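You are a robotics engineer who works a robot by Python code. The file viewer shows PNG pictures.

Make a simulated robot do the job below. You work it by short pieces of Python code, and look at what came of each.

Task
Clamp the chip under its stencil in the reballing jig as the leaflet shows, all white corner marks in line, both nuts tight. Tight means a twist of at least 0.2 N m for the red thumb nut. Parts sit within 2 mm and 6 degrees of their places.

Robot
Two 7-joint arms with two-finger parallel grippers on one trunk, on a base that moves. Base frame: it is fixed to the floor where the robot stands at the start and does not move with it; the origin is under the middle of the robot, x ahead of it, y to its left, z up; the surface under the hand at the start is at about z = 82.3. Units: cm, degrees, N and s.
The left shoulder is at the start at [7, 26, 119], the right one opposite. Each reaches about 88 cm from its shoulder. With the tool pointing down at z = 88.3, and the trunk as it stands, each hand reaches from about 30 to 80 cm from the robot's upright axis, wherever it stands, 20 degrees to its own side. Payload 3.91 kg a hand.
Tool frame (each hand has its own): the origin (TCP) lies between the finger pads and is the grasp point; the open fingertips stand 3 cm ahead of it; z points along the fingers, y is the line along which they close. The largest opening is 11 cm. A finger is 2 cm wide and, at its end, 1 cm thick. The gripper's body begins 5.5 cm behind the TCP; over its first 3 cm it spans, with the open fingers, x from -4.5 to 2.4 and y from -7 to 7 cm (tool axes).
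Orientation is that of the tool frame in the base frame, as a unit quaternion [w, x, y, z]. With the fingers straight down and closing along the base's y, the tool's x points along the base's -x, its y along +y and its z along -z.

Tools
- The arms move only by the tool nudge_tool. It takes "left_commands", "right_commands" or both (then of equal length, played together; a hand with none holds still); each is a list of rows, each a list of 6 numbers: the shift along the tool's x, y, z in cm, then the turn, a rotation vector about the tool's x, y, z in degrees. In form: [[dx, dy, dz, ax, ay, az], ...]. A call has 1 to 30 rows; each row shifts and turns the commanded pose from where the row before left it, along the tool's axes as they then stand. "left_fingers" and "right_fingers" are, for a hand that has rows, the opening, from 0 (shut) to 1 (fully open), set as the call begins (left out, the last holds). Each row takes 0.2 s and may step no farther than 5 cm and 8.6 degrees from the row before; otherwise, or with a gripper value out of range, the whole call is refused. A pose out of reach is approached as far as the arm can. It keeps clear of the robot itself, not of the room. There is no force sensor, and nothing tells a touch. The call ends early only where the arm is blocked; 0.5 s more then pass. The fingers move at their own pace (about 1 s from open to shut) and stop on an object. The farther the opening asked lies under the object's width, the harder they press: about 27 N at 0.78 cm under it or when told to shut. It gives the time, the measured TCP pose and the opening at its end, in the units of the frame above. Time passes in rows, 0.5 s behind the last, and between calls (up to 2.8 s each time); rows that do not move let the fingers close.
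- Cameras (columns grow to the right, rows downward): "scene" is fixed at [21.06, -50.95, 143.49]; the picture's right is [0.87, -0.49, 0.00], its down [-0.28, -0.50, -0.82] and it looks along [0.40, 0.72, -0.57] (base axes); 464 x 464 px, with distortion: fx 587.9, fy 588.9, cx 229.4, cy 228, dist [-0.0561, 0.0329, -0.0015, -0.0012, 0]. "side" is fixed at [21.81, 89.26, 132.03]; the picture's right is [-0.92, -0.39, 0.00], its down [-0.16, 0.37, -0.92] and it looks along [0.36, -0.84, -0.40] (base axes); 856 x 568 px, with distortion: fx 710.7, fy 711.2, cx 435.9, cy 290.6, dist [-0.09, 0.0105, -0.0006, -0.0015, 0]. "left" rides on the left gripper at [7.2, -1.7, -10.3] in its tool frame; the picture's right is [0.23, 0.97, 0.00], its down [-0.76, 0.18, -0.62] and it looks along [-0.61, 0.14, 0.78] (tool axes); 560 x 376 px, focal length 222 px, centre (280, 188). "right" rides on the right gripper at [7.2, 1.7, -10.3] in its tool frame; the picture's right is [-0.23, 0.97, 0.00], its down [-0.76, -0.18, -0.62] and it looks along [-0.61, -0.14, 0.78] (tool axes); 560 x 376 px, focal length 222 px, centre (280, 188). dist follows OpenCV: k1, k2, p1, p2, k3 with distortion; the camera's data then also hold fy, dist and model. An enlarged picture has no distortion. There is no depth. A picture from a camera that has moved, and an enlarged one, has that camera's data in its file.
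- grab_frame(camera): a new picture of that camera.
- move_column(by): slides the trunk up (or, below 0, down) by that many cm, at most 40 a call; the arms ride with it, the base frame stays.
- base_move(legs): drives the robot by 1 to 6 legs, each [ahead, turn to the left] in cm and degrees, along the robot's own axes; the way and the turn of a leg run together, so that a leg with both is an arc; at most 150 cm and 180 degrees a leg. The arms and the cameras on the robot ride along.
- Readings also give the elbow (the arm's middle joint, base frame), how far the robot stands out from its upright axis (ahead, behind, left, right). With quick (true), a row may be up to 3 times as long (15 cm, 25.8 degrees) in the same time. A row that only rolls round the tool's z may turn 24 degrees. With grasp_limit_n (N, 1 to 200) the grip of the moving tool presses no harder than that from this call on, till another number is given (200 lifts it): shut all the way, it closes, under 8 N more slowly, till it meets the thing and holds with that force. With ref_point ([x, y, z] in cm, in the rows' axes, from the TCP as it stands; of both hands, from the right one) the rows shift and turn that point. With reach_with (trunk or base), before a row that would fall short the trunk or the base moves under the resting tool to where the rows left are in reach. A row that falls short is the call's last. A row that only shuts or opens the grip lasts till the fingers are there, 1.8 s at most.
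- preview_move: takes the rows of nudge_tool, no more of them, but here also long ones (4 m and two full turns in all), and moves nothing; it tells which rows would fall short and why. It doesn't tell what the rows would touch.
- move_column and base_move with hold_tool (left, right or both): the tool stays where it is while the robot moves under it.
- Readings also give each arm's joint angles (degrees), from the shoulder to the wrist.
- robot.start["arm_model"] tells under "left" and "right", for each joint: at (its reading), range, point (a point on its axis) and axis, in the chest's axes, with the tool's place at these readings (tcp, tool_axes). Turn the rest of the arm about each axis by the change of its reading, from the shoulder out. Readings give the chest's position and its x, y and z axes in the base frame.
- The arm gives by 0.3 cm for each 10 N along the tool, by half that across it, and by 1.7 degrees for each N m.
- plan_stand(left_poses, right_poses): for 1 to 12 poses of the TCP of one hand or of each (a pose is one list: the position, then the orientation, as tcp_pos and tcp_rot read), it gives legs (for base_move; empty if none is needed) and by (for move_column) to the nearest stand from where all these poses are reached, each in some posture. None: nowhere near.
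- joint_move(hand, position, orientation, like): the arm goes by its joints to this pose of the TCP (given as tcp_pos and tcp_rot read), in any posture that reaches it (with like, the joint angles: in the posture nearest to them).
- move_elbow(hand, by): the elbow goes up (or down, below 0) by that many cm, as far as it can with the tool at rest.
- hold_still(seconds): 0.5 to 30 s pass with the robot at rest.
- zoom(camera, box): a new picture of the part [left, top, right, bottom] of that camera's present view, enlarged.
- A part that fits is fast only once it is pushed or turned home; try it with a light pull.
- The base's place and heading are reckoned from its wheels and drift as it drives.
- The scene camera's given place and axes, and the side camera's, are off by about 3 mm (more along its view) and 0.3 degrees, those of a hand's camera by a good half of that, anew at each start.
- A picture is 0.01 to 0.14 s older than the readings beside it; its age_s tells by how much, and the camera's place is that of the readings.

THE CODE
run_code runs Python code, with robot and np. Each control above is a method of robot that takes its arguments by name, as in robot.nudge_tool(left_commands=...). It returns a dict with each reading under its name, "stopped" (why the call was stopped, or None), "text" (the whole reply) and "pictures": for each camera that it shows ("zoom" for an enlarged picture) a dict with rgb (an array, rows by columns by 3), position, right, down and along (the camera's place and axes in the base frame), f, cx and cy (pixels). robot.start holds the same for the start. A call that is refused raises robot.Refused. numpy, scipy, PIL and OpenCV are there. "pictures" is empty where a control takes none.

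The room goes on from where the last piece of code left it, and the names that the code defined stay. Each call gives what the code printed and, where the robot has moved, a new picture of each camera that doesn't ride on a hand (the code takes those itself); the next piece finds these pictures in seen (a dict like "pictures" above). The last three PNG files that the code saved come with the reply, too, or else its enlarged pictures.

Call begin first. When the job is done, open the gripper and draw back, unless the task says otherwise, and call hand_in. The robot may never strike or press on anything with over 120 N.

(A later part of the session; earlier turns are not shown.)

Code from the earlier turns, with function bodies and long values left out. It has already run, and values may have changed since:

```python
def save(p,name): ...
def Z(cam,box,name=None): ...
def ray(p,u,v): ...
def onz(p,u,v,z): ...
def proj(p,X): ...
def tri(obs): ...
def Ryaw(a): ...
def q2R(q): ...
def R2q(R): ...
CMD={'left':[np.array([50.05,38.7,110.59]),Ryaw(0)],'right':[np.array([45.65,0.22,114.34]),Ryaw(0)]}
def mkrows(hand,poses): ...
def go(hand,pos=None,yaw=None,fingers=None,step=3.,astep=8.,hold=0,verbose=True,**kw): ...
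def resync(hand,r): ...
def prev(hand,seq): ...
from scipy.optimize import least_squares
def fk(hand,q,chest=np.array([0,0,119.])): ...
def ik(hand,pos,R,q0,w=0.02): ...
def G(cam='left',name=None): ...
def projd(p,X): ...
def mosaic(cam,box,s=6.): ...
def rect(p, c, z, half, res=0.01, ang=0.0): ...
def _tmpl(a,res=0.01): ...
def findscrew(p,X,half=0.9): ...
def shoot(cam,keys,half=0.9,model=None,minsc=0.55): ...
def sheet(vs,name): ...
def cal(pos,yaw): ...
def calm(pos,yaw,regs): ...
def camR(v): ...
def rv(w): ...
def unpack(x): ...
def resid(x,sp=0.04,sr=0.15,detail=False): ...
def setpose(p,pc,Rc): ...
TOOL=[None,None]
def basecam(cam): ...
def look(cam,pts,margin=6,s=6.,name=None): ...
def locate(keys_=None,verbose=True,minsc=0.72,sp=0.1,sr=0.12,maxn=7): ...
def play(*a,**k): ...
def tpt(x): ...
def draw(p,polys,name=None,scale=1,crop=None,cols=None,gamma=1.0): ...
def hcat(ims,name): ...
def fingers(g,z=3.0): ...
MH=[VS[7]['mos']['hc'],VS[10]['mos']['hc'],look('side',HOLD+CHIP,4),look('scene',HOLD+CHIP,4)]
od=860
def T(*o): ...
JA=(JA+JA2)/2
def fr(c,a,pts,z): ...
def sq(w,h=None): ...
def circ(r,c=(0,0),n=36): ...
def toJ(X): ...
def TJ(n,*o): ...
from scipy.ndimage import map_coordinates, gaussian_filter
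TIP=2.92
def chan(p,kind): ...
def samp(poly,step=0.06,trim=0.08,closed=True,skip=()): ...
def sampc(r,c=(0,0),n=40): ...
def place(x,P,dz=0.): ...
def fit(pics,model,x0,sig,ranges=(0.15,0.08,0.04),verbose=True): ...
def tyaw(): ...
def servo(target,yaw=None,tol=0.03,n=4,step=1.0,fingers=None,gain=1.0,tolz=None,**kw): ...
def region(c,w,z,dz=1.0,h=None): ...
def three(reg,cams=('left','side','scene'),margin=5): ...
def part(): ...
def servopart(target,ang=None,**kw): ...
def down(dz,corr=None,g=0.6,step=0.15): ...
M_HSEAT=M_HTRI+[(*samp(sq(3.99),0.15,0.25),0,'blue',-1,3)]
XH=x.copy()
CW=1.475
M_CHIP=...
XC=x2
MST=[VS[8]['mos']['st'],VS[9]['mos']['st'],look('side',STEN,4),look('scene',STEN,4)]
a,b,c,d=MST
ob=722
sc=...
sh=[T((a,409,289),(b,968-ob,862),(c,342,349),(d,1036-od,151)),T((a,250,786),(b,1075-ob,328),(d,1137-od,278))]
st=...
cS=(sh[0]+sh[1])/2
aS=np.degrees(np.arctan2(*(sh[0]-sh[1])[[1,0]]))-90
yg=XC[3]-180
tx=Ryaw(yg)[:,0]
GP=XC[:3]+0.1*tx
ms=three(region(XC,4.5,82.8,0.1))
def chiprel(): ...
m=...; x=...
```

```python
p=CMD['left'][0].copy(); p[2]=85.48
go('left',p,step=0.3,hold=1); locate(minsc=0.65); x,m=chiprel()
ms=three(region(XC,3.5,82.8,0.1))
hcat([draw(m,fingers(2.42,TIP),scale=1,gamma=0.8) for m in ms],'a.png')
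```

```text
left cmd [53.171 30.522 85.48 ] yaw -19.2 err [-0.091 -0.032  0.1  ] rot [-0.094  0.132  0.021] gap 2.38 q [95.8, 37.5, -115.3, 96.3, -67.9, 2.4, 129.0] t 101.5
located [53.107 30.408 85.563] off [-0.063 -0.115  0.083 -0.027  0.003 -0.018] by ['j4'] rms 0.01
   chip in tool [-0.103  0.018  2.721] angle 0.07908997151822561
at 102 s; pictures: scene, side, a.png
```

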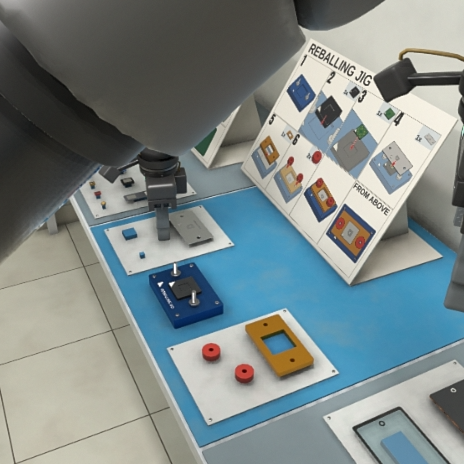

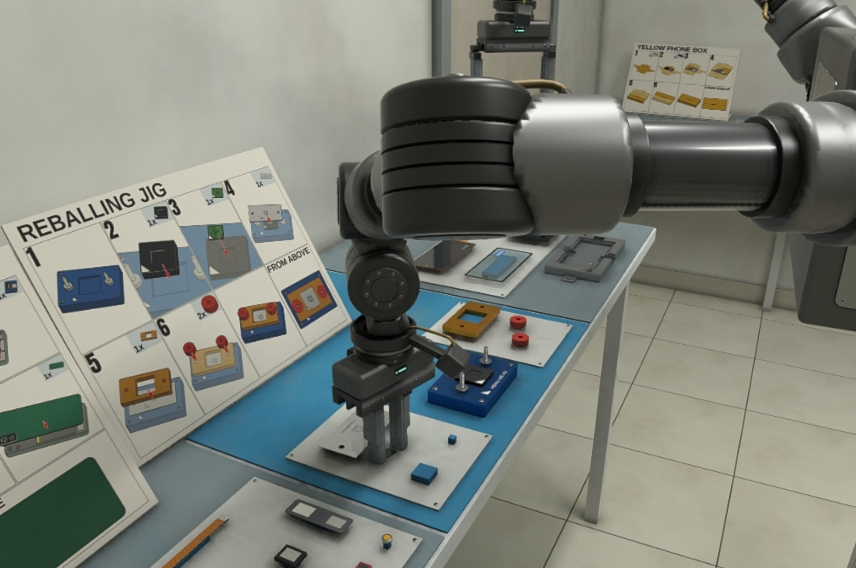

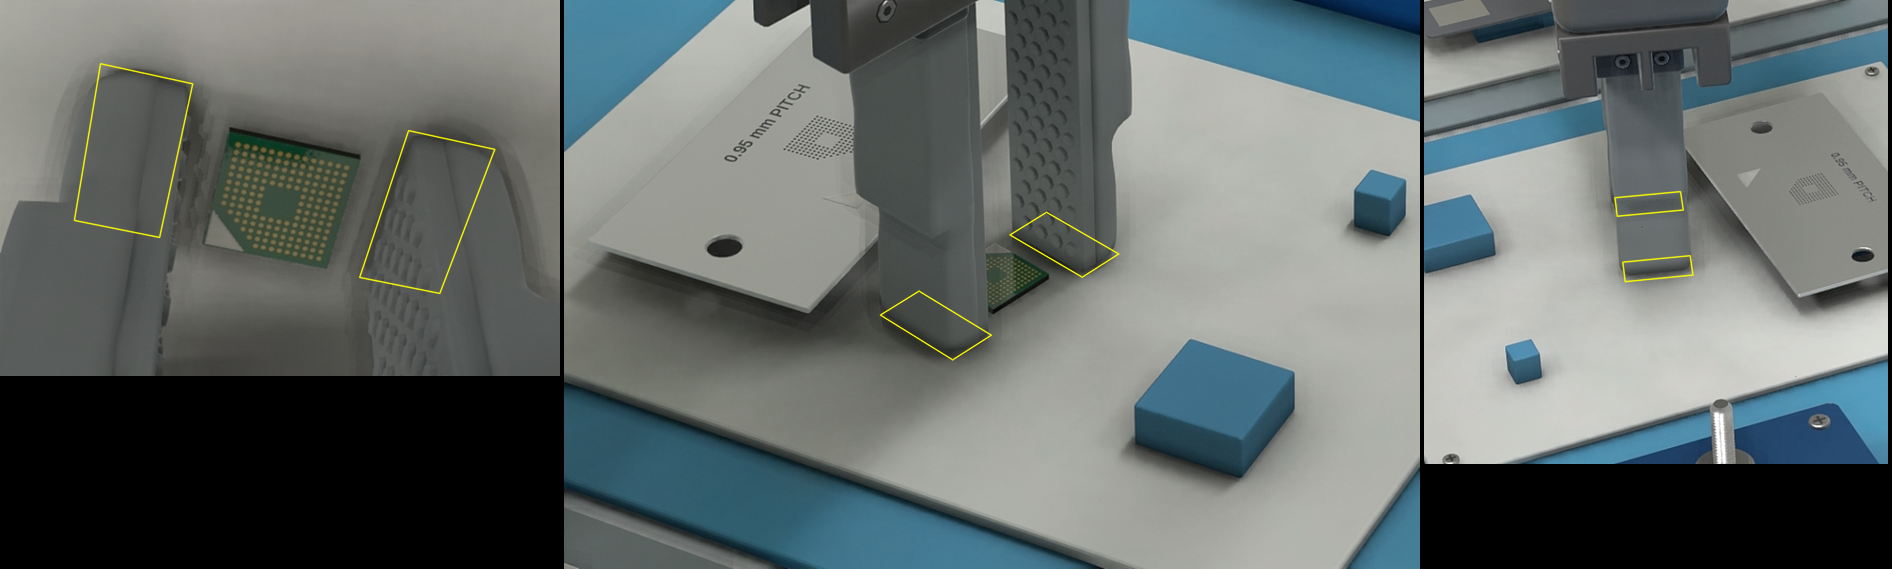

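```python
go('left',fingers=0.0,hold=8,grasp_limit_n=7)
locate(minsc=0.65); x,m0=chiprel()
p=CMD['left'][0].copy(); p[2]+=0.8
go('left',p,step=0.2,hold=1); locate()
q=np.r_[tpt([-0.1,0,2.76]),tyaw()+180]
ms=three(region(q,3.5,q[2],0.5))
hcat([m0['rgb']]+[m['rgb'] for m in ms[:2]],'a.png')
```

```text
left cmd [53.171 30.522 85.48 ] yaw -19.2 err [-0.001 -0.052  0.05 ] rot [0.    0.    0.021] gap 1.45 q [95.8, 37.4, -115.2, 96.3, -67.9, 2.3, 129.0] t 104.3
located [53.143 30.412 85.586] off [-0.028 -0.11   0.106 -0.033  0.002 -0.008] by ['j4'] rms 0.01
   chip in tool [-0.02   0.003  2.744] angle 0.1745943054835628
left cmd [53.171 30.522 86.28 ] yaw -19.2 err [0.119 0.068 0.12 ] rot [0.    0.    0.021] gap 1.45 q [96.6, 37.7, -114.9, 96.8, -68.7, 2.8, 129.2] t 105.6
located [53.145 30.475 86.314] off [-0.026 -0.047  0.034 -0.011  0.039  0.027] by ['j1', 'j4'] rms 0.02
at 106 s; pictures: scene, side, a.png
```

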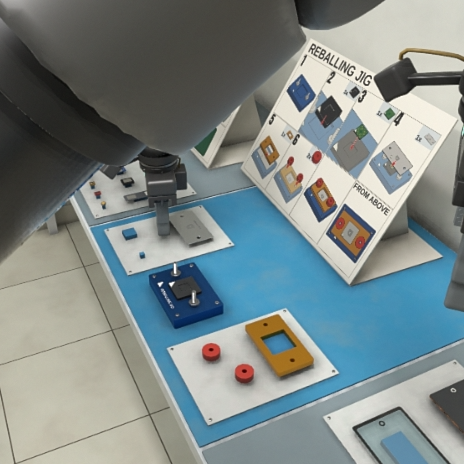

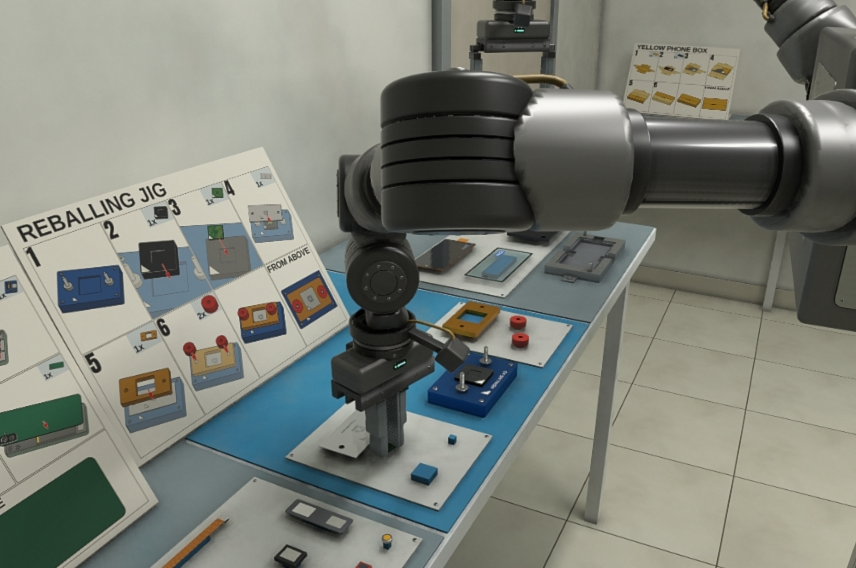

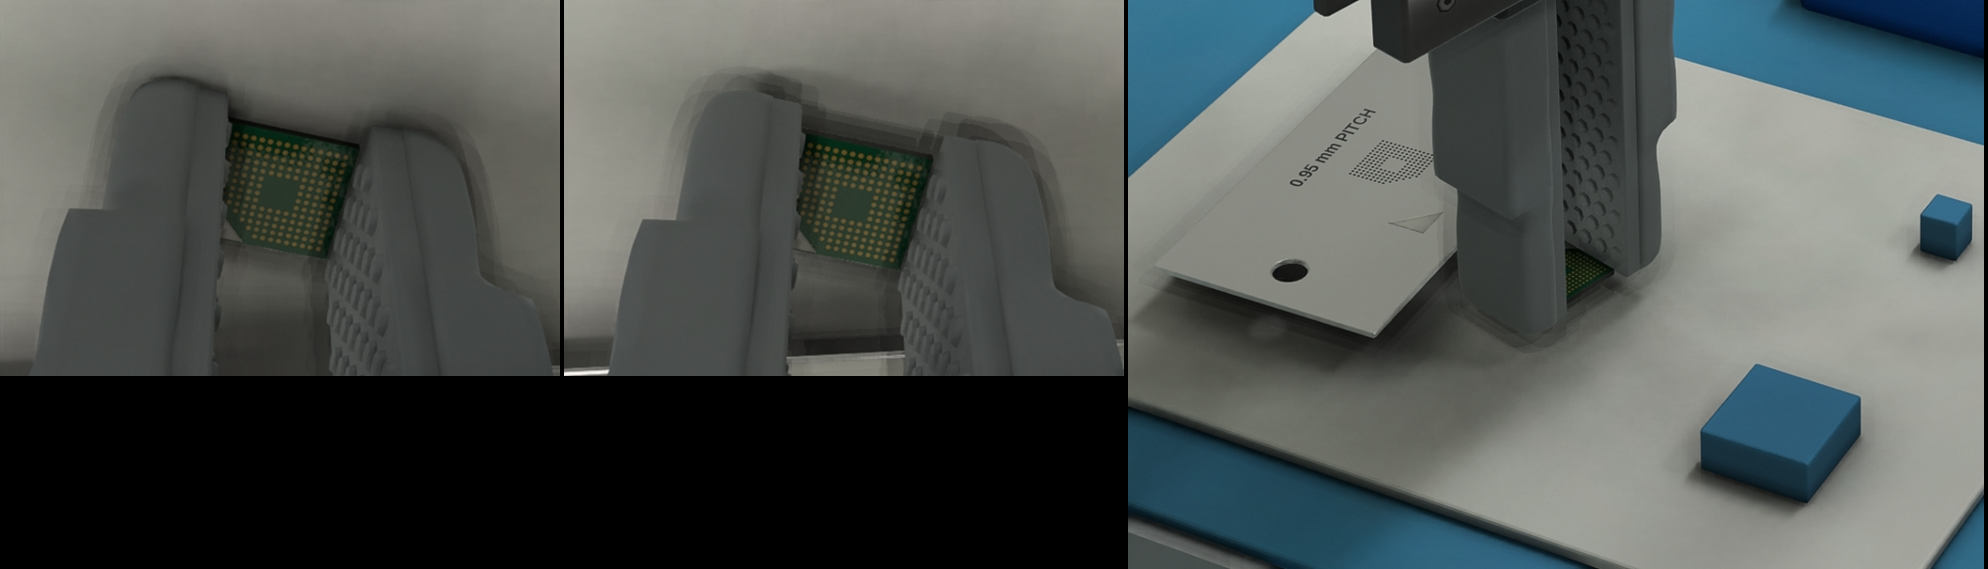

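```python
go('left',[None,None,88],step=0.6,verbose=False)
go('left',[51.5,27,91],step=1.0,verbose=False)
go('left',yaw=JA-180,astep=7)
go('left',[XH[0],XH[1],91],step=1.5,hold=1)
go('left',[XH[0],XH[1],88.4],step=0.7,hold=2); locate()
q=np.r_[tpt([-0.03,0,2.76]),tyaw()+180]
ms=three(region(q,4.2,q[2],1))
x=fit(ms,M_CHIP,q,[1,1,0.05,3],ranges=(0.12,0.08,0.05,0.03))
print('in jig',toJ(x[:3]),x[3]-JA,'in tool',TOOL[1].T@(x[:3]-TOOL[0]))
hcat([draw(m,[place(x,sq(CW)),place(XH,sq(1.6))],scale=1.3,gamma=0.7,crop=region(q,4.2,q[2],1)) for m in ms],'a.png')
```

```text
left cmd [51.5 27.  91. ] yaw -183.4 err [0.11 0.   0.03] rot [ 0.003  0.114 -0.194] gap 1.45 q [109.6, 32.0, -126.8, 105.5, -60.8, 9.5, -23.0] t 113.2
left cmd [49.189 13.143 91.   ] yaw -183.4 err [ 0.071 -0.053 -0.02 ] rot [ 0.003  0.114 -0.08 ] gap 1.45 q [106.0, 15.5, -119.0, 106.5, -62.3, 8.2, -4.4] t 115.9
left cmd [49.189 13.143 88.4  ] yaw -183.4 err [ 0.061 -0.193 -0.07 ] rot [ 0.003  0.114 -0.08 ] gap 1.45 q [102.8, 15.0, -120.1, 104.7, -61.2, 5.6, -5.5] t 117.3
located [49.254 13.099 88.369] off [ 0.065 -0.044 -0.031  0.023  0.053 -0.083] by ['j4', 'j3', 'j1', 'j2', 'l2', 'r1', 'r2'] rms 0.19
fit [49.209 13.086 85.583 -3.925] pts:median px ['75:0.44', '25:0.13', '11:0.64']
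in jig [ 0.031 -0.081 85.583] -0.5677388025675332 in tool [-0.042  0.017  2.786]
at 117 s; pictures: scene, side, a.png
```

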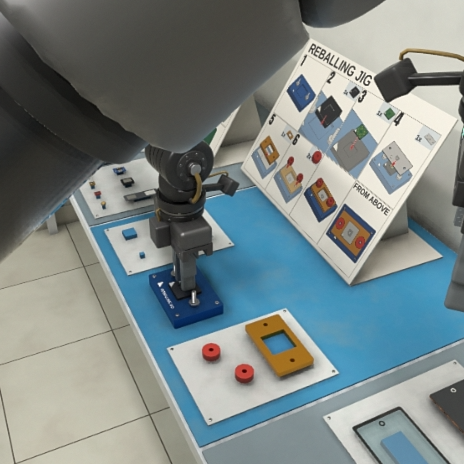

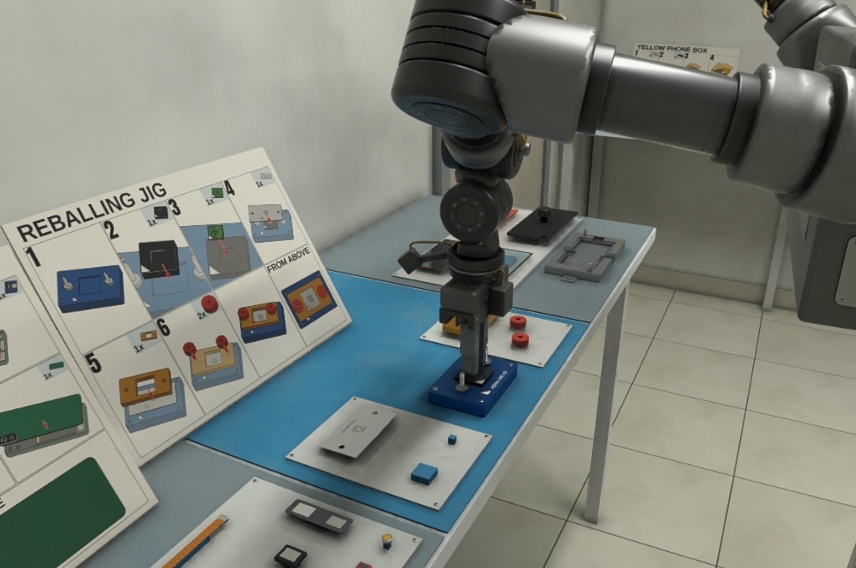

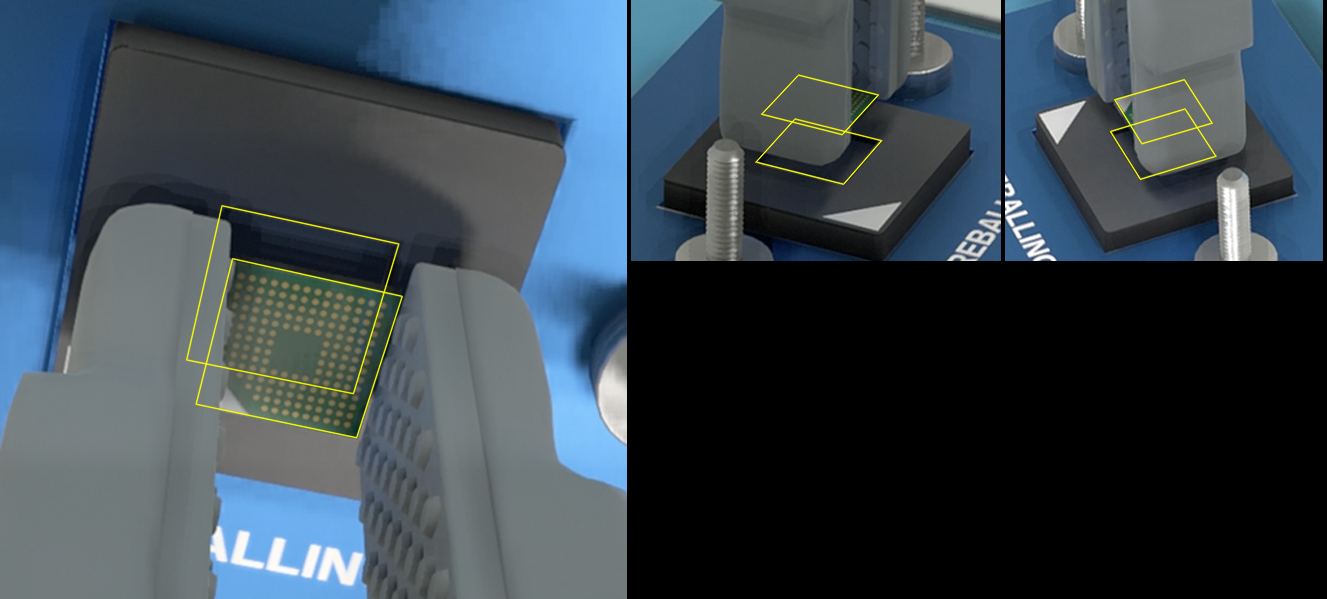

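```python
BALLS=np.array([(i,j) for i in range(-6,7) for j in range(-6,7) if max(abs(i),abs(j))>1 and (j-i)<8])*0.0948
def ballfit(m,x0,sig,verbose=True,it=3):
    img=gaussian_filter(m['rgb'][...,0].astype(np.float32),1.0); img=img-gaussian_filter(img,4.0); x=np.array(x0,float); x0=x.copy()
    for _ in range(it):
        u=proj(m,place(x,BALLS)); Q=[];K=[];A=[]
        for k,(a,b) in enumerate(u):
            i,j=int(round(b)),int(round(a)); w=img[i-3:i+4,j-3:j+4]
            if w.shape!=(7,7): continue
            r,c=np.unravel_index(w.argmax(),w.shape); I,Jx=i-3+r,j-3+c
            if r in(0,6) or c in(0,6) or w.max()<4: continue
            dy=0.5*(img[I-1,Jx]-img[I+1,Jx])/(img[I-1,Jx]-2*img[I,Jx]+img[I+1,Jx]); dx=0.5*(img[I,Jx-1]-img[I,Jx+1])/(img[I,Jx-1]-2*img[I,Jx]+img[I,Jx+1])
            Q.append((Jx+dx,I+dy));K.append(k)
        Q=np.array(Q); f=lambda x:(proj(m,place(x,BALLS[K]))-Q).ravel()
        x=least_squares(lambda x:np.r_[f(x)/0.4,(x-x0)/np.array(sig)],x,loss='cauchy').x
    if verbose: print('balls',len(K),'median px %.2f'%np.median(np.abs(f(x))),x)
    return x
xb=ballfit(MH[1],[47.47,27.344,82.84,160.65],[1,1,1,5])
xb=ballfit(ms[0],x,[1,1,0.001,5]); print('in tool',TOOL[1].T@(xb[:3]-TOOL[0]),xb[3]-tyaw())
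xb2=ballfit(ms[0],np.r_[x,0,0],[1,1,0.001,5,5,5]); 
xb3=ballfit(ms[0],np.r_[x,0,0],[1,1,1,5,5,5]); 
hcat([draw(ms[0],[place(xb,sq(CW))]+[place(xb,circ(0.03,b,8)) for b in BALLS],scale=4,gamma=0.7,crop=place(xb,sq(1.8)))],'a.png')
```

```text
Traceback (most recent call last):
  File "code42", line 18, in <module>
    xb=ballfit(MH[1],[47.47,27.344,82.84,160.65],[1,1,1,5])
  File "code42", line 15, in ballfit
    x=least_squares(lambda x:np.r_[f(x)/0.4,(x-x0)/np.array(sig)],x,loss='cauchy').x
      ~~~~~~~~~~~~~^^^^^^^^^^^^^^^^^^^^^^^^^^^^^^^^^^^^^^^^^^^^^^^^^^^^^^^^^^^^^^^
  File "code42", line 15, in <lambda>
    x=least_squares(lambda x:np.r_[f(x)/0.4,(x-x0)/np.array(sig)],x,loss='cauchy').x
                                   ~^^^
  File "code42", line 14, in <lambda>
    Q=np.array(Q); f=lambda x:(proj(m,place(x,BALLS[K]))-Q).ravel()
                               ~~~~~~~~~~~~~~~~~~~~~~~~~^~
ValueError: operands could not be broadcast together with shapes (0,2) (0,)
at 117 s; pictures: none, as the robot has not moved
```

```python
xb=ballfit(ms[0],x,[1,1,0.001,5]); print('in tool',TOOL[1].T@(xb[:3]-TOOL[0]),xb[3]-tyaw())
xb2=ballfit(ms[0],np.r_[x,0,0],[1,1,0.001,5,5,5]); 
xb3=ballfit(ms[0],np.r_[x,0,0],[1,1,1,5,5,5]); 
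hcat([draw(ms[0],[place(xb,sq(CW))]+[place(xb,circ(0.03,b,8)) for b in BALLS],scale=4,gamma=0.7,crop=place(xb,sq(1.8)))],'a.png')
```

```text
Traceback (most recent call last):
  File "code43", line 2, in <module>
    xb=ballfit(ms[0],x,[1,1,0.001,5]); print('in tool',TOOL[1].T@(xb[:3]-TOOL[0]),xb[3]-tyaw())
  File "code42", line 15, in ballfit
    x=least_squares(lambda x:np.r_[f(x)/0.4,(x-x0)/np.array(sig)],x,loss='cauchy').x
      ~~~~~~~~~~~~~^^^^^^^^^^^^^^^^^^^^^^^^^^^^^^^^^^^^^^^^^^^^^^^^^^^^^^^^^^^^^^^
  File "code42", line 15, in <lambda>
    x=least_squares(lambda x:np.r_[f(x)/0.4,(x-x0)/np.array(sig)],x,loss='cauchy').x
                                   ~^^^
  File "code42", line 14, in <lambda>
    Q=np.array(Q); f=lambda x:(proj(m,place(x,BALLS[K]))-Q).ravel()
                               ~~~~~~~~~~~~~~~~~~~~~~~~~^~
ValueError: operands could not be broadcast together with shapes (0,2) (0,)
at 117 s; pictures: none, as the robot has not moved
```

```python
hcat([rect(MH[1],[47.47,27.344],82.84,0.9,0.003,160.65)[0],(255*(rect(ms[0],x,x[2],0.9,0.003,x[3])[0]/255.)**0.7).astype(np.uint8)],'a.png')
```

```text
at 117 s; pictures: a.png
```

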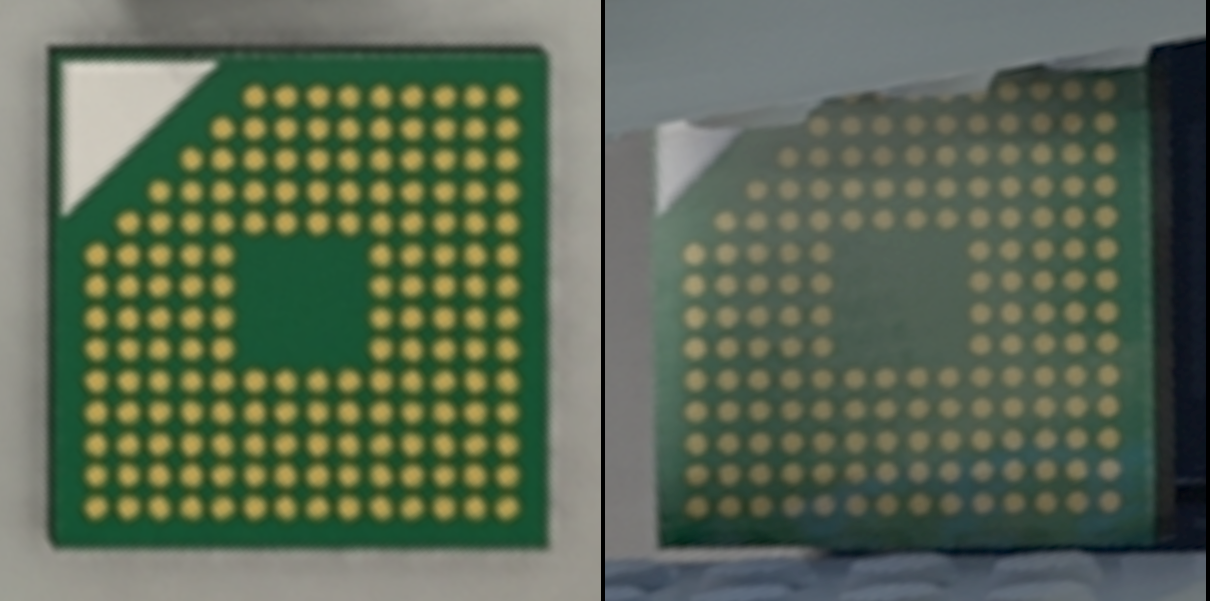

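```python
gi=np.arange(14)-6.5
BALLS=np.array([(i,j) for i in gi for j in gi if max(abs(i),abs(j))>2 and (j-i)<8.5])*0.0948
xb=ballfit(ms[0],x,[1,1,0.001,5]); print('in tool',TOOL[1].T@(xb[:3]-TOOL[0]),xb[3]-tyaw())
xb3=ballfit(ms[0],np.r_[x,0,0],[1,1,1,5,5,5])
INH=TOOL[1].T@(xb[:3]-TOOL[0]); INA=xb[3]-tyaw()
servopart([XH[0],XH[1],XH[2]+0.13+0.2],XH[3],tol=0.015,n=6,gain=0.7,tolz=0.06,step=0.3)
```

```text
balls 164 median px 0.08 [49.195 13.092 85.583 -3.213]
in tool [-0.055  0.011  2.786] 180.22678642765135
balls 164 median px 0.08 [49.198 13.093 85.589 -3.237  0.107  0.261]
located [49.293 13.11  87.859] off [ 0.111 -0.084 -0.004  0.007  0.059  0.038] by ['j4', 'j3', 'j1', 'j2', 'l2', 'r1', 'r2'] rms 0.17
located [49.232 13.167 87.829] off [ 0.082 -0.055 -0.015  0.002  0.054  0.129] by ['j4', 'j3', 'j1', 'j2', 'l2', 'r1', 'r2'] rms 0.20
located [49.254 13.164 87.809] off [ 0.092 -0.046 -0.038  0.009  0.08  -0.289] by ['j4', 'j3', 'j1', 'j2', 'l2', 'r1', 'r2'] rms 0.21
located [49.271 13.154 87.797] off [ 0.114 -0.045 -0.066  0.009  0.078 -0.035] by ['j4', 'j3', 'j1', 'j2', 'l2', 'r1', 'r2'] rms 0.22
located [49.201 13.204 87.779] off [ 0.061  0.008 -0.108  0.012  0.072  0.057] by ['j4', 'j3', 'j1', 'j2', 'l2', 'r1', 'r2'] rms 0.20
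located [49.168 13.11  87.862] off [-0.005 -0.048 -0.062  0.011  0.087  0.151] by ['j4', 'j3', 'j1', 'j2', 'l2', 'r1', 'r2'] rms 0.21
servo left error [ 0.079  0.039 -0.03 ] yaw -183.4258352048052
part in jig [-0.071 -0.07  85.076] angle 0.15772580152565974
at 122 s; pictures: scene, side, 567_zoom.png, 568_zoom.png, 569_zoom.png
```

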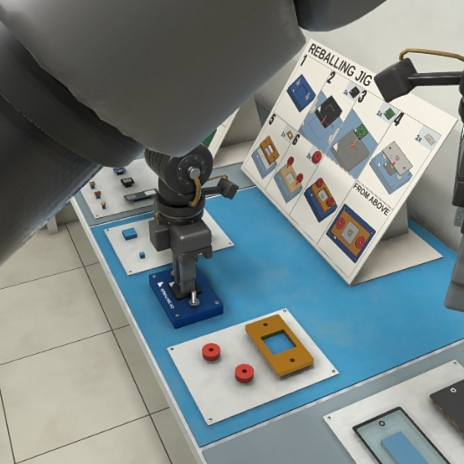

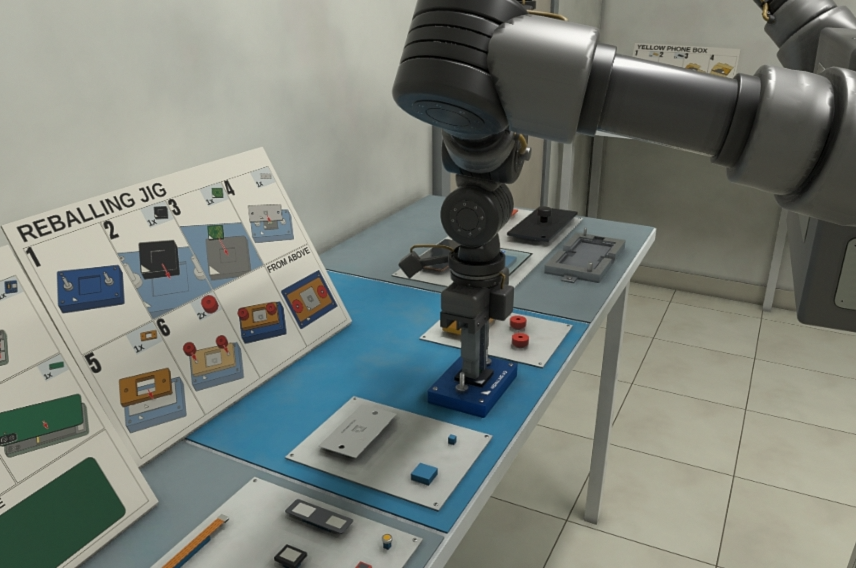

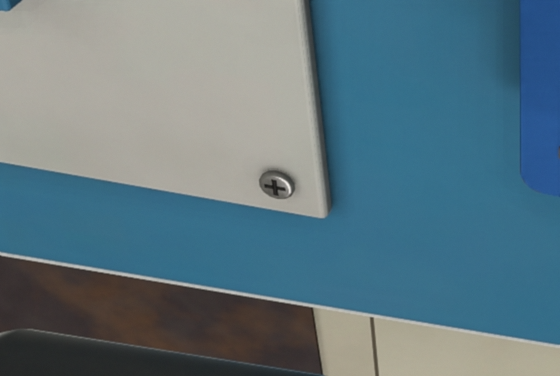

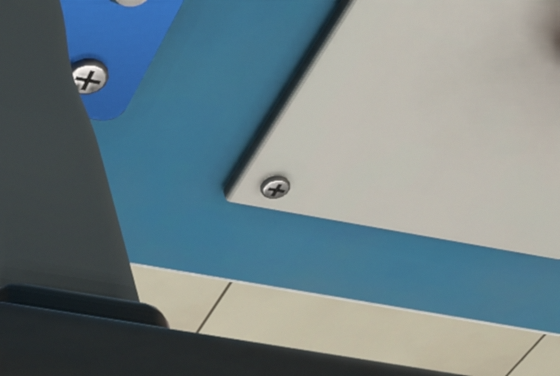

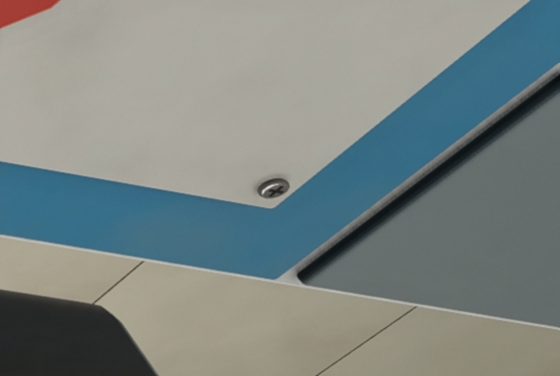

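```python
def land(target,zrest,press=0.06,lift=0.16,tol=0.025,n=8,g=0.8):
    """zrest: true TCP height at contact"""
    if TOOL[0] is None: locate(verbose=False)
    for i in range(n):
        e=np.array(target[:2])-part()[:2]; p=CMD['left'][0].copy(); p[:2]+=g*e
        poses=[]; R=CMD['left'][1]
        if i>0: poses+=[(np.r_[CMD['left'][0][:2],zrest+lift],R)]
        poses+=[(np.r_[p[:2],zrest+lift],R)]*3+[(np.r_[p[:2],zrest+lift*0.3],R),(np.r_[p[:2],zrest-press],R),(np.r_[p[:2],zrest-press],R)]
        play('left',poses,verbose=False); d=locate(verbose=False); q=part(); e=np.array(target[:2])-q[:2]
        print(i,'err',e,'tcp z %.3f'%TOOL[0][2],'part z %.3f'%q[2],'ang %.2f'%(q[3]-JA),'off',d)
        if np.abs(e).max()<tol: return True
    return False
ok=land(XH,XH[2]+TIP)
q=part(); ms=three(region(q,4.2,q[2],1)); xb=ballfit(ms[0],q,[1,1,0.001,5]); print(xb[:2]-XH[:2])
hcat([draw(m,[place(xb,sq(CW)),place(XH,sq(1.6)),place(XH,sq(3.99))],scale=1.5,gamma=0.7,crop=region(q,4.2,q[2],1)) for m in ms],'a.png')
```

```text
0 err [0.029 0.037] tcp z 87.615 part z 84.829 ang 0.14 off [-0.018 -0.077  0.039  0.015  0.075  0.132]
1 err [-0.017  0.034] tcp z 87.616 part z 84.830 ang 0.14 off [ 0.005 -0.104  0.04   0.016  0.07   0.136]
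2 err [-0.052 -0.098] tcp z 87.610 part z 84.824 ang 0.15 off [0.053 0.001 0.034 0.011 0.054 0.142]
3 err [0.085 0.029] tcp z 87.610 part z 84.824 ang -0.35 off [-0.045 -0.048  0.034  0.015 -0.006 -0.353]
4 err [-0.043 -0.051] tcp z 87.611 part z 84.825 ang -0.32 off [ 0.014  0.006  0.035  0.058 -0.023 -0.322]
5 err [0.022 0.039] tcp z 87.642 part z 84.856 ang -0.35 off [-0.015 -0.041  0.066  0.025  0.02  -0.352]
6 err [ 0.086 -0.018] tcp z 87.615 part z 84.829 ang -0.35 off [-0.096 -0.015  0.039  0.018  0.034 -0.354]
7 err [-0.094 -0.015] tcp z 87.615 part z 84.829 ang -0.35 off [ 0.015 -0.004  0.039  0.01   0.02  -0.36 ]
balls 164 median px 0.07 [49.282 13.157 84.829 -3.703]
[0.093 0.014]
at 134 s; pictures: scene, side, a.png
```

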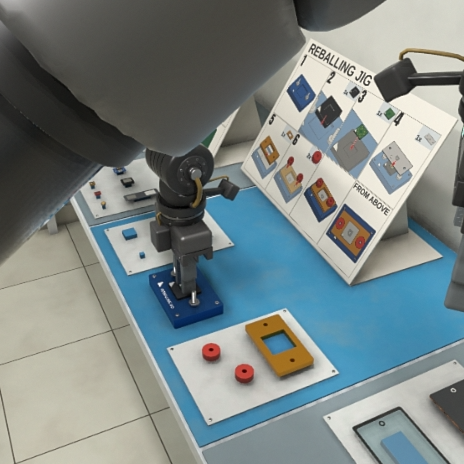

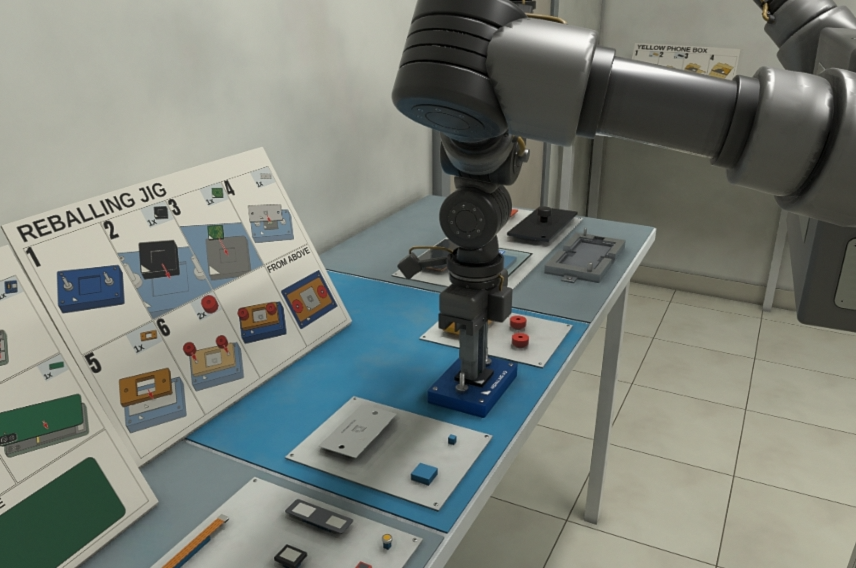

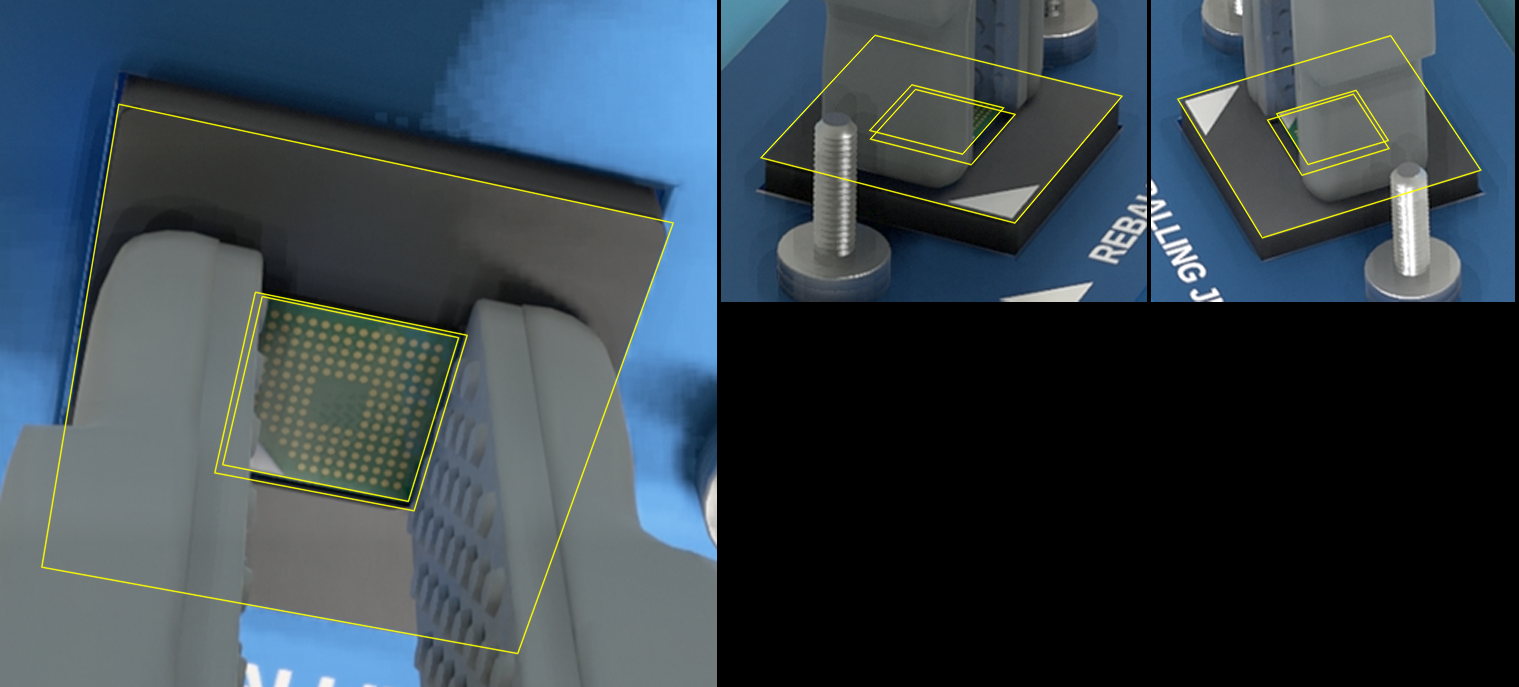

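```python
xh2=fit(ms,M_HSEAT,XH[:4],[1,1,0.002,1],ranges=(0.06,0.04,0.03)); print(xh2-XH[:4]); XH=xh2
def land2(target,zrest,off0,press=0.06,lift=0.16,tol=0.025,n=10,offs=None):
    offs=[np.array(off0,float)]*3 if offs is None else offs
    for i in range(n):
        want=np.array(target[:2])-(TOOL[1]@INH)[:2]; p=want-np.mean(offs[-6:],0); R=CMD['left'][1]
        poses=[(np.r_[CMD['left'][0][:2],zrest+lift],R)]+[(np.r_[p,zrest+lift],R)]*2+[(np.r_[p,zrest+lift*0.3],R),(np.r_[p,zrest-press],R),(np.r_[p,zrest-press],R)]
        play('left',poses,verbose=False); d=locate(verbose=False,maxn=5); q=part(); e=np.array(target[:2])-q[:2]; offs.append(d[:2])
        print(i,'err',e,'tcp z %.3f'%TOOL[0][2],'part z %.3f'%q[2],'ang %.2f'%(q[3]-JA),'off',d)
        if np.abs(e).max()<tol: return True
    return False
ok=land2(XH,87.615,[-0.011,-0.03],tol=0.026)
q=part(); ms=three(region(q,4.2,q[2],1)); xb=ballfit(ms[0],q,[1,1,0.001,5]); xh2=fit(ms,M_HSEAT,XH[:4],[1,1,0.002,1],ranges=(0.06,0.04,0.03)); print(ok,xb[:2]-xh2[:2])
hcat([draw(m,[place(xb,sq(CW)),place(xh2,sq(1.6)),place(xh2,sq(3.99))],scale=1.5,gamma=0.7,crop=region(q,4.2,q[2],1)) for m in ms],'a.png')
```

```text
fit [49.183 13.145 84.713 -3.112] pts:median px ['33:0.43', '66:0.16', '70:0.11']
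[-0.006  0.002 -0.003  0.221]
0 err [-0.06  -0.003] tcp z 87.610 part z 84.824 ang -0.34 off [ 0.047 -0.028  0.055  0.047 -0.016 -0.344]
1 err [ 0.003 -0.039] tcp z 87.611 part z 84.825 ang -0.36 off [-0.002  0.01   0.056  0.031 -0.063 -0.369]
2 err [-0.012 -0.024] tcp z 87.608 part z 84.822 ang -0.33 off [ 0.015 -0.     0.053  0.088 -0.052 -0.333]
balls 164 median px 0.07 [49.195 13.169 84.822 -3.66 ]
fit [49.145 13.143 84.712 -3.266] pts:median px ['34:0.58', '66:0.19', '71:0.25']
True [0.049 0.026]
at 137 s; pictures: scene, side, a.png
```

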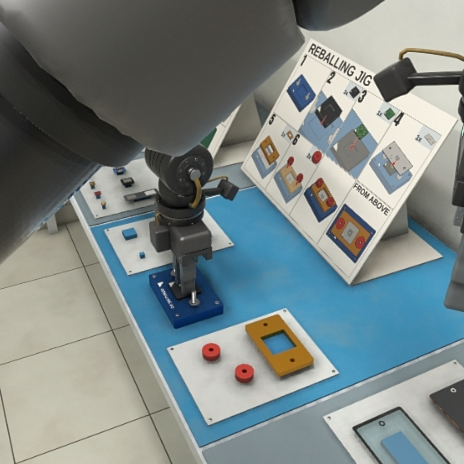

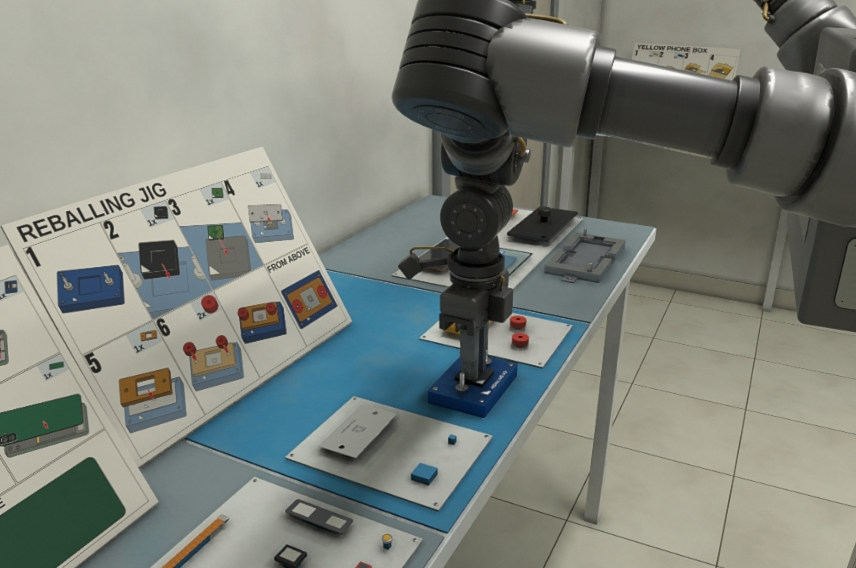

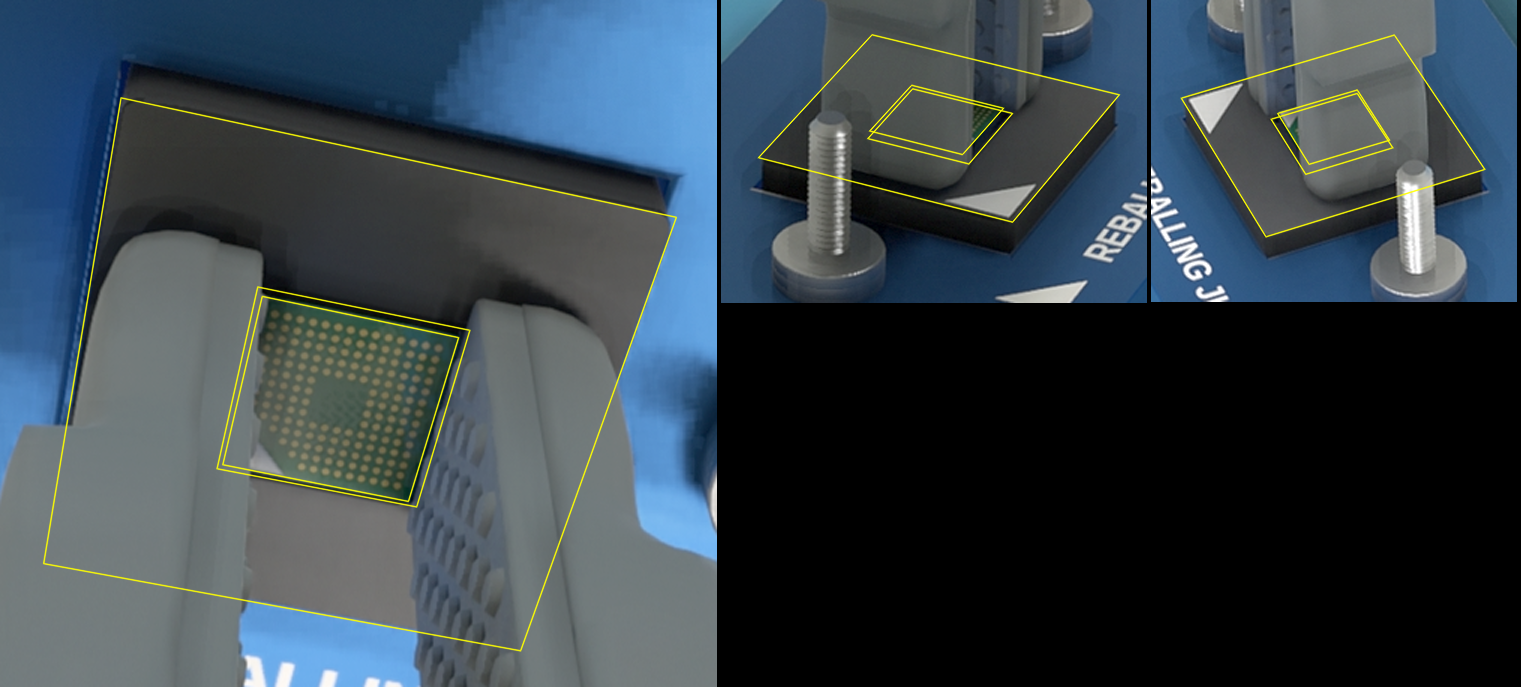

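```python
offs=[np.array([0.02,-0.01])]*3; XH=xh2; zrest=87.61
for i in range(10):
    want=XH[:2]-(TOOL[1]@INH)[:2]; p=want-np.mean(offs[-6:],0); R=CMD['left'][1]
    poses=[(np.r_[CMD['left'][0][:2],zrest+0.16],R)]+[(np.r_[p,zrest+0.16],R)]*2+[(np.r_[p,zrest+0.05],R),(np.r_[p,zrest-0.05],R),(np.r_[p,zrest-0.05],R)]
    play('left',poses,verbose=False); d=locate(verbose=False,maxn=5); q=part(); offs.append(d[:2])
    ms=three(region(q,4.2,q[2],0.6)); XH=fit(ms,M_HSEAT,XH[:4],[1,1,0.002,1],ranges=(0.08,0.05,0.03),verbose=False)
    e=q[:2]-XH[:2]; print(i,'chip-holder',e,'ang %.2f'%(q[3]-XH[3]),'z %.3f'%q[2],'holder',toJ(XH[:3]),'off',d[:3])
    if np.abs(e).max()<0.022 and q[2]<84.85: break
xb=ballfit(ms[0],q,[1,1,0.001,5])
hcat([draw(m,[place(xb,sq(CW)),place(XH,sq(1.6)),place(XH,sq(3.99))],scale=1.5,gamma=0.7,crop=region(q,4.2,q[2],1)) for m in ms],'a.png')
```

```text
0 chip-holder [-0.054 -0.045] ang -0.54 z 84.827 holder [-0.033 -0.025 84.712] off [-0.029 -0.05   0.053]
1 chip-holder [-0.009 -0.023] ang -0.53 z 84.829 holder [-0.032 -0.022 84.712] off [-0.    -0.041  0.055]
2 chip-holder [-0.    -0.002] ang -0.51 z 84.825 holder [-0.033 -0.025 84.712] off [ 0.006 -0.029  0.051]
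balls 164 median px 0.07 [49.147 13.144 84.825 -3.695]
at 141 s; pictures: scene, side, a.png
```

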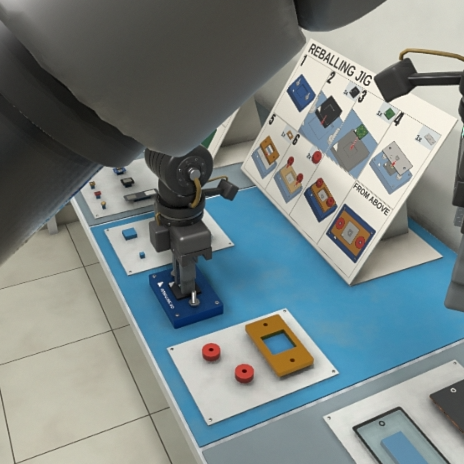

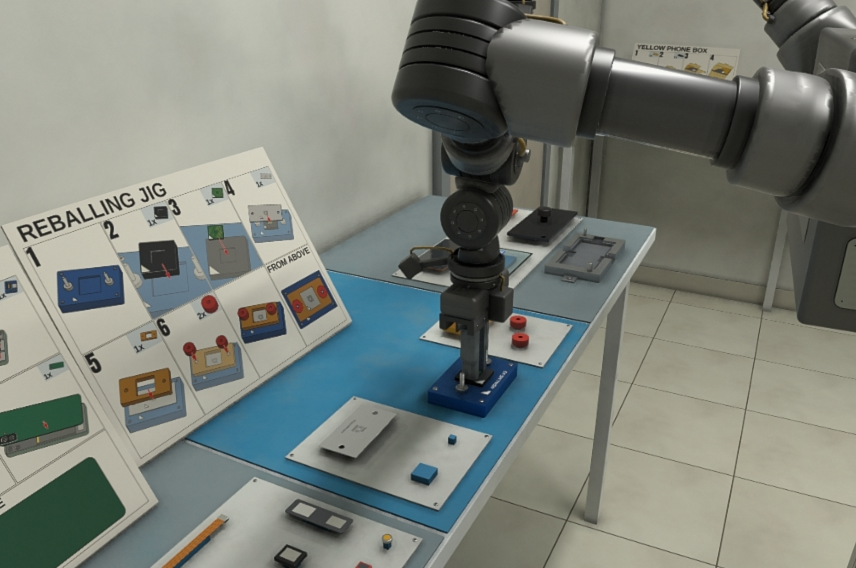

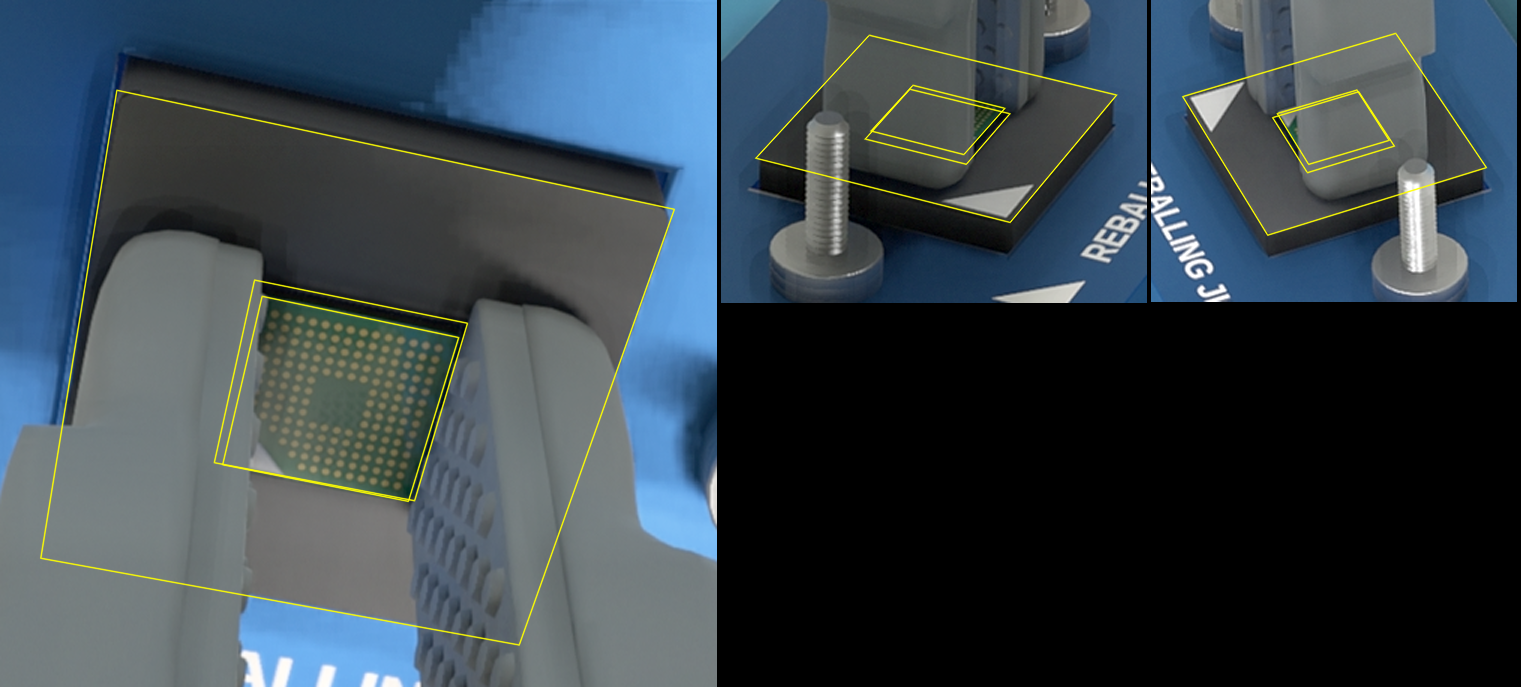

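```python
go('left',fingers=0.19,hold=4)
go('left',[None,None,88.2],step=0.3,verbose=False)
go('left',[None,None,91.0],step=1,fingers=0.45,hold=2); locate()
ms=three(region(XH,4.2,84.72,0.5))
XH=fit(ms,M_HSEAT,XH[:4],[1,1,1,1],ranges=(0.08,0.05,0.03))
xc=fit(ms,M_CHIP,np.r_[XH[:2],84.71,XH[3],0,0],[1,1,1,3,5,5],ranges=(0.1,0.05,0.03))
xb=ballfit(ms[0],xc,[1,1,0.001,5,5,5])
print('chip-holder',xc[:4]-XH)
hcat([draw(m,[],scale=2,gamma=0.7,crop=region(XH,4.2,84.72,0.5)) for m in ms],'a.png')
```

```text
left cmd [49.199 13.177 87.56 ] yaw -183.6 err [ 0.041  0.053 -0.02 ] rot [ 0.004  0.115 -0.321] gap 2.06 q [102.6, 14.7, -121.1, 104.6, -60.2, 5.2, -6.0] t 142.7
left cmd [49.199 13.177 91.   ] yaw -183.6 err [-0.029 -0.087 -0.09 ] rot [ 0.004  0.115 -0.321] gap 4.94 q [106.1, 15.5, -119.1, 106.3, -62.2, 8.3, -5.0] t 144.8
located [49.213 13.109 90.874] off [ 0.013 -0.069 -0.126  0.009  0.02  -0.366] by ['j4', 'j3', 'l2', 'l1', 'r2'] rms 0.17
fit [49.166 13.15  84.711 -3.227] pts:median px ['115:0.29', '90:0.12', '76:0.12']
fit [49.167 13.116 84.727 -2.804 -0.75  -0.073] pts:median px ['102:0.47', '102:0.25', '86:0.36']
balls 165 median px 0.07 [49.154 13.124 84.728 -2.902 -0.019  0.211]
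chip-holder [ 0.001 -0.034  0.016  0.423]
at 145 s; pictures: scene, side, a.png
```

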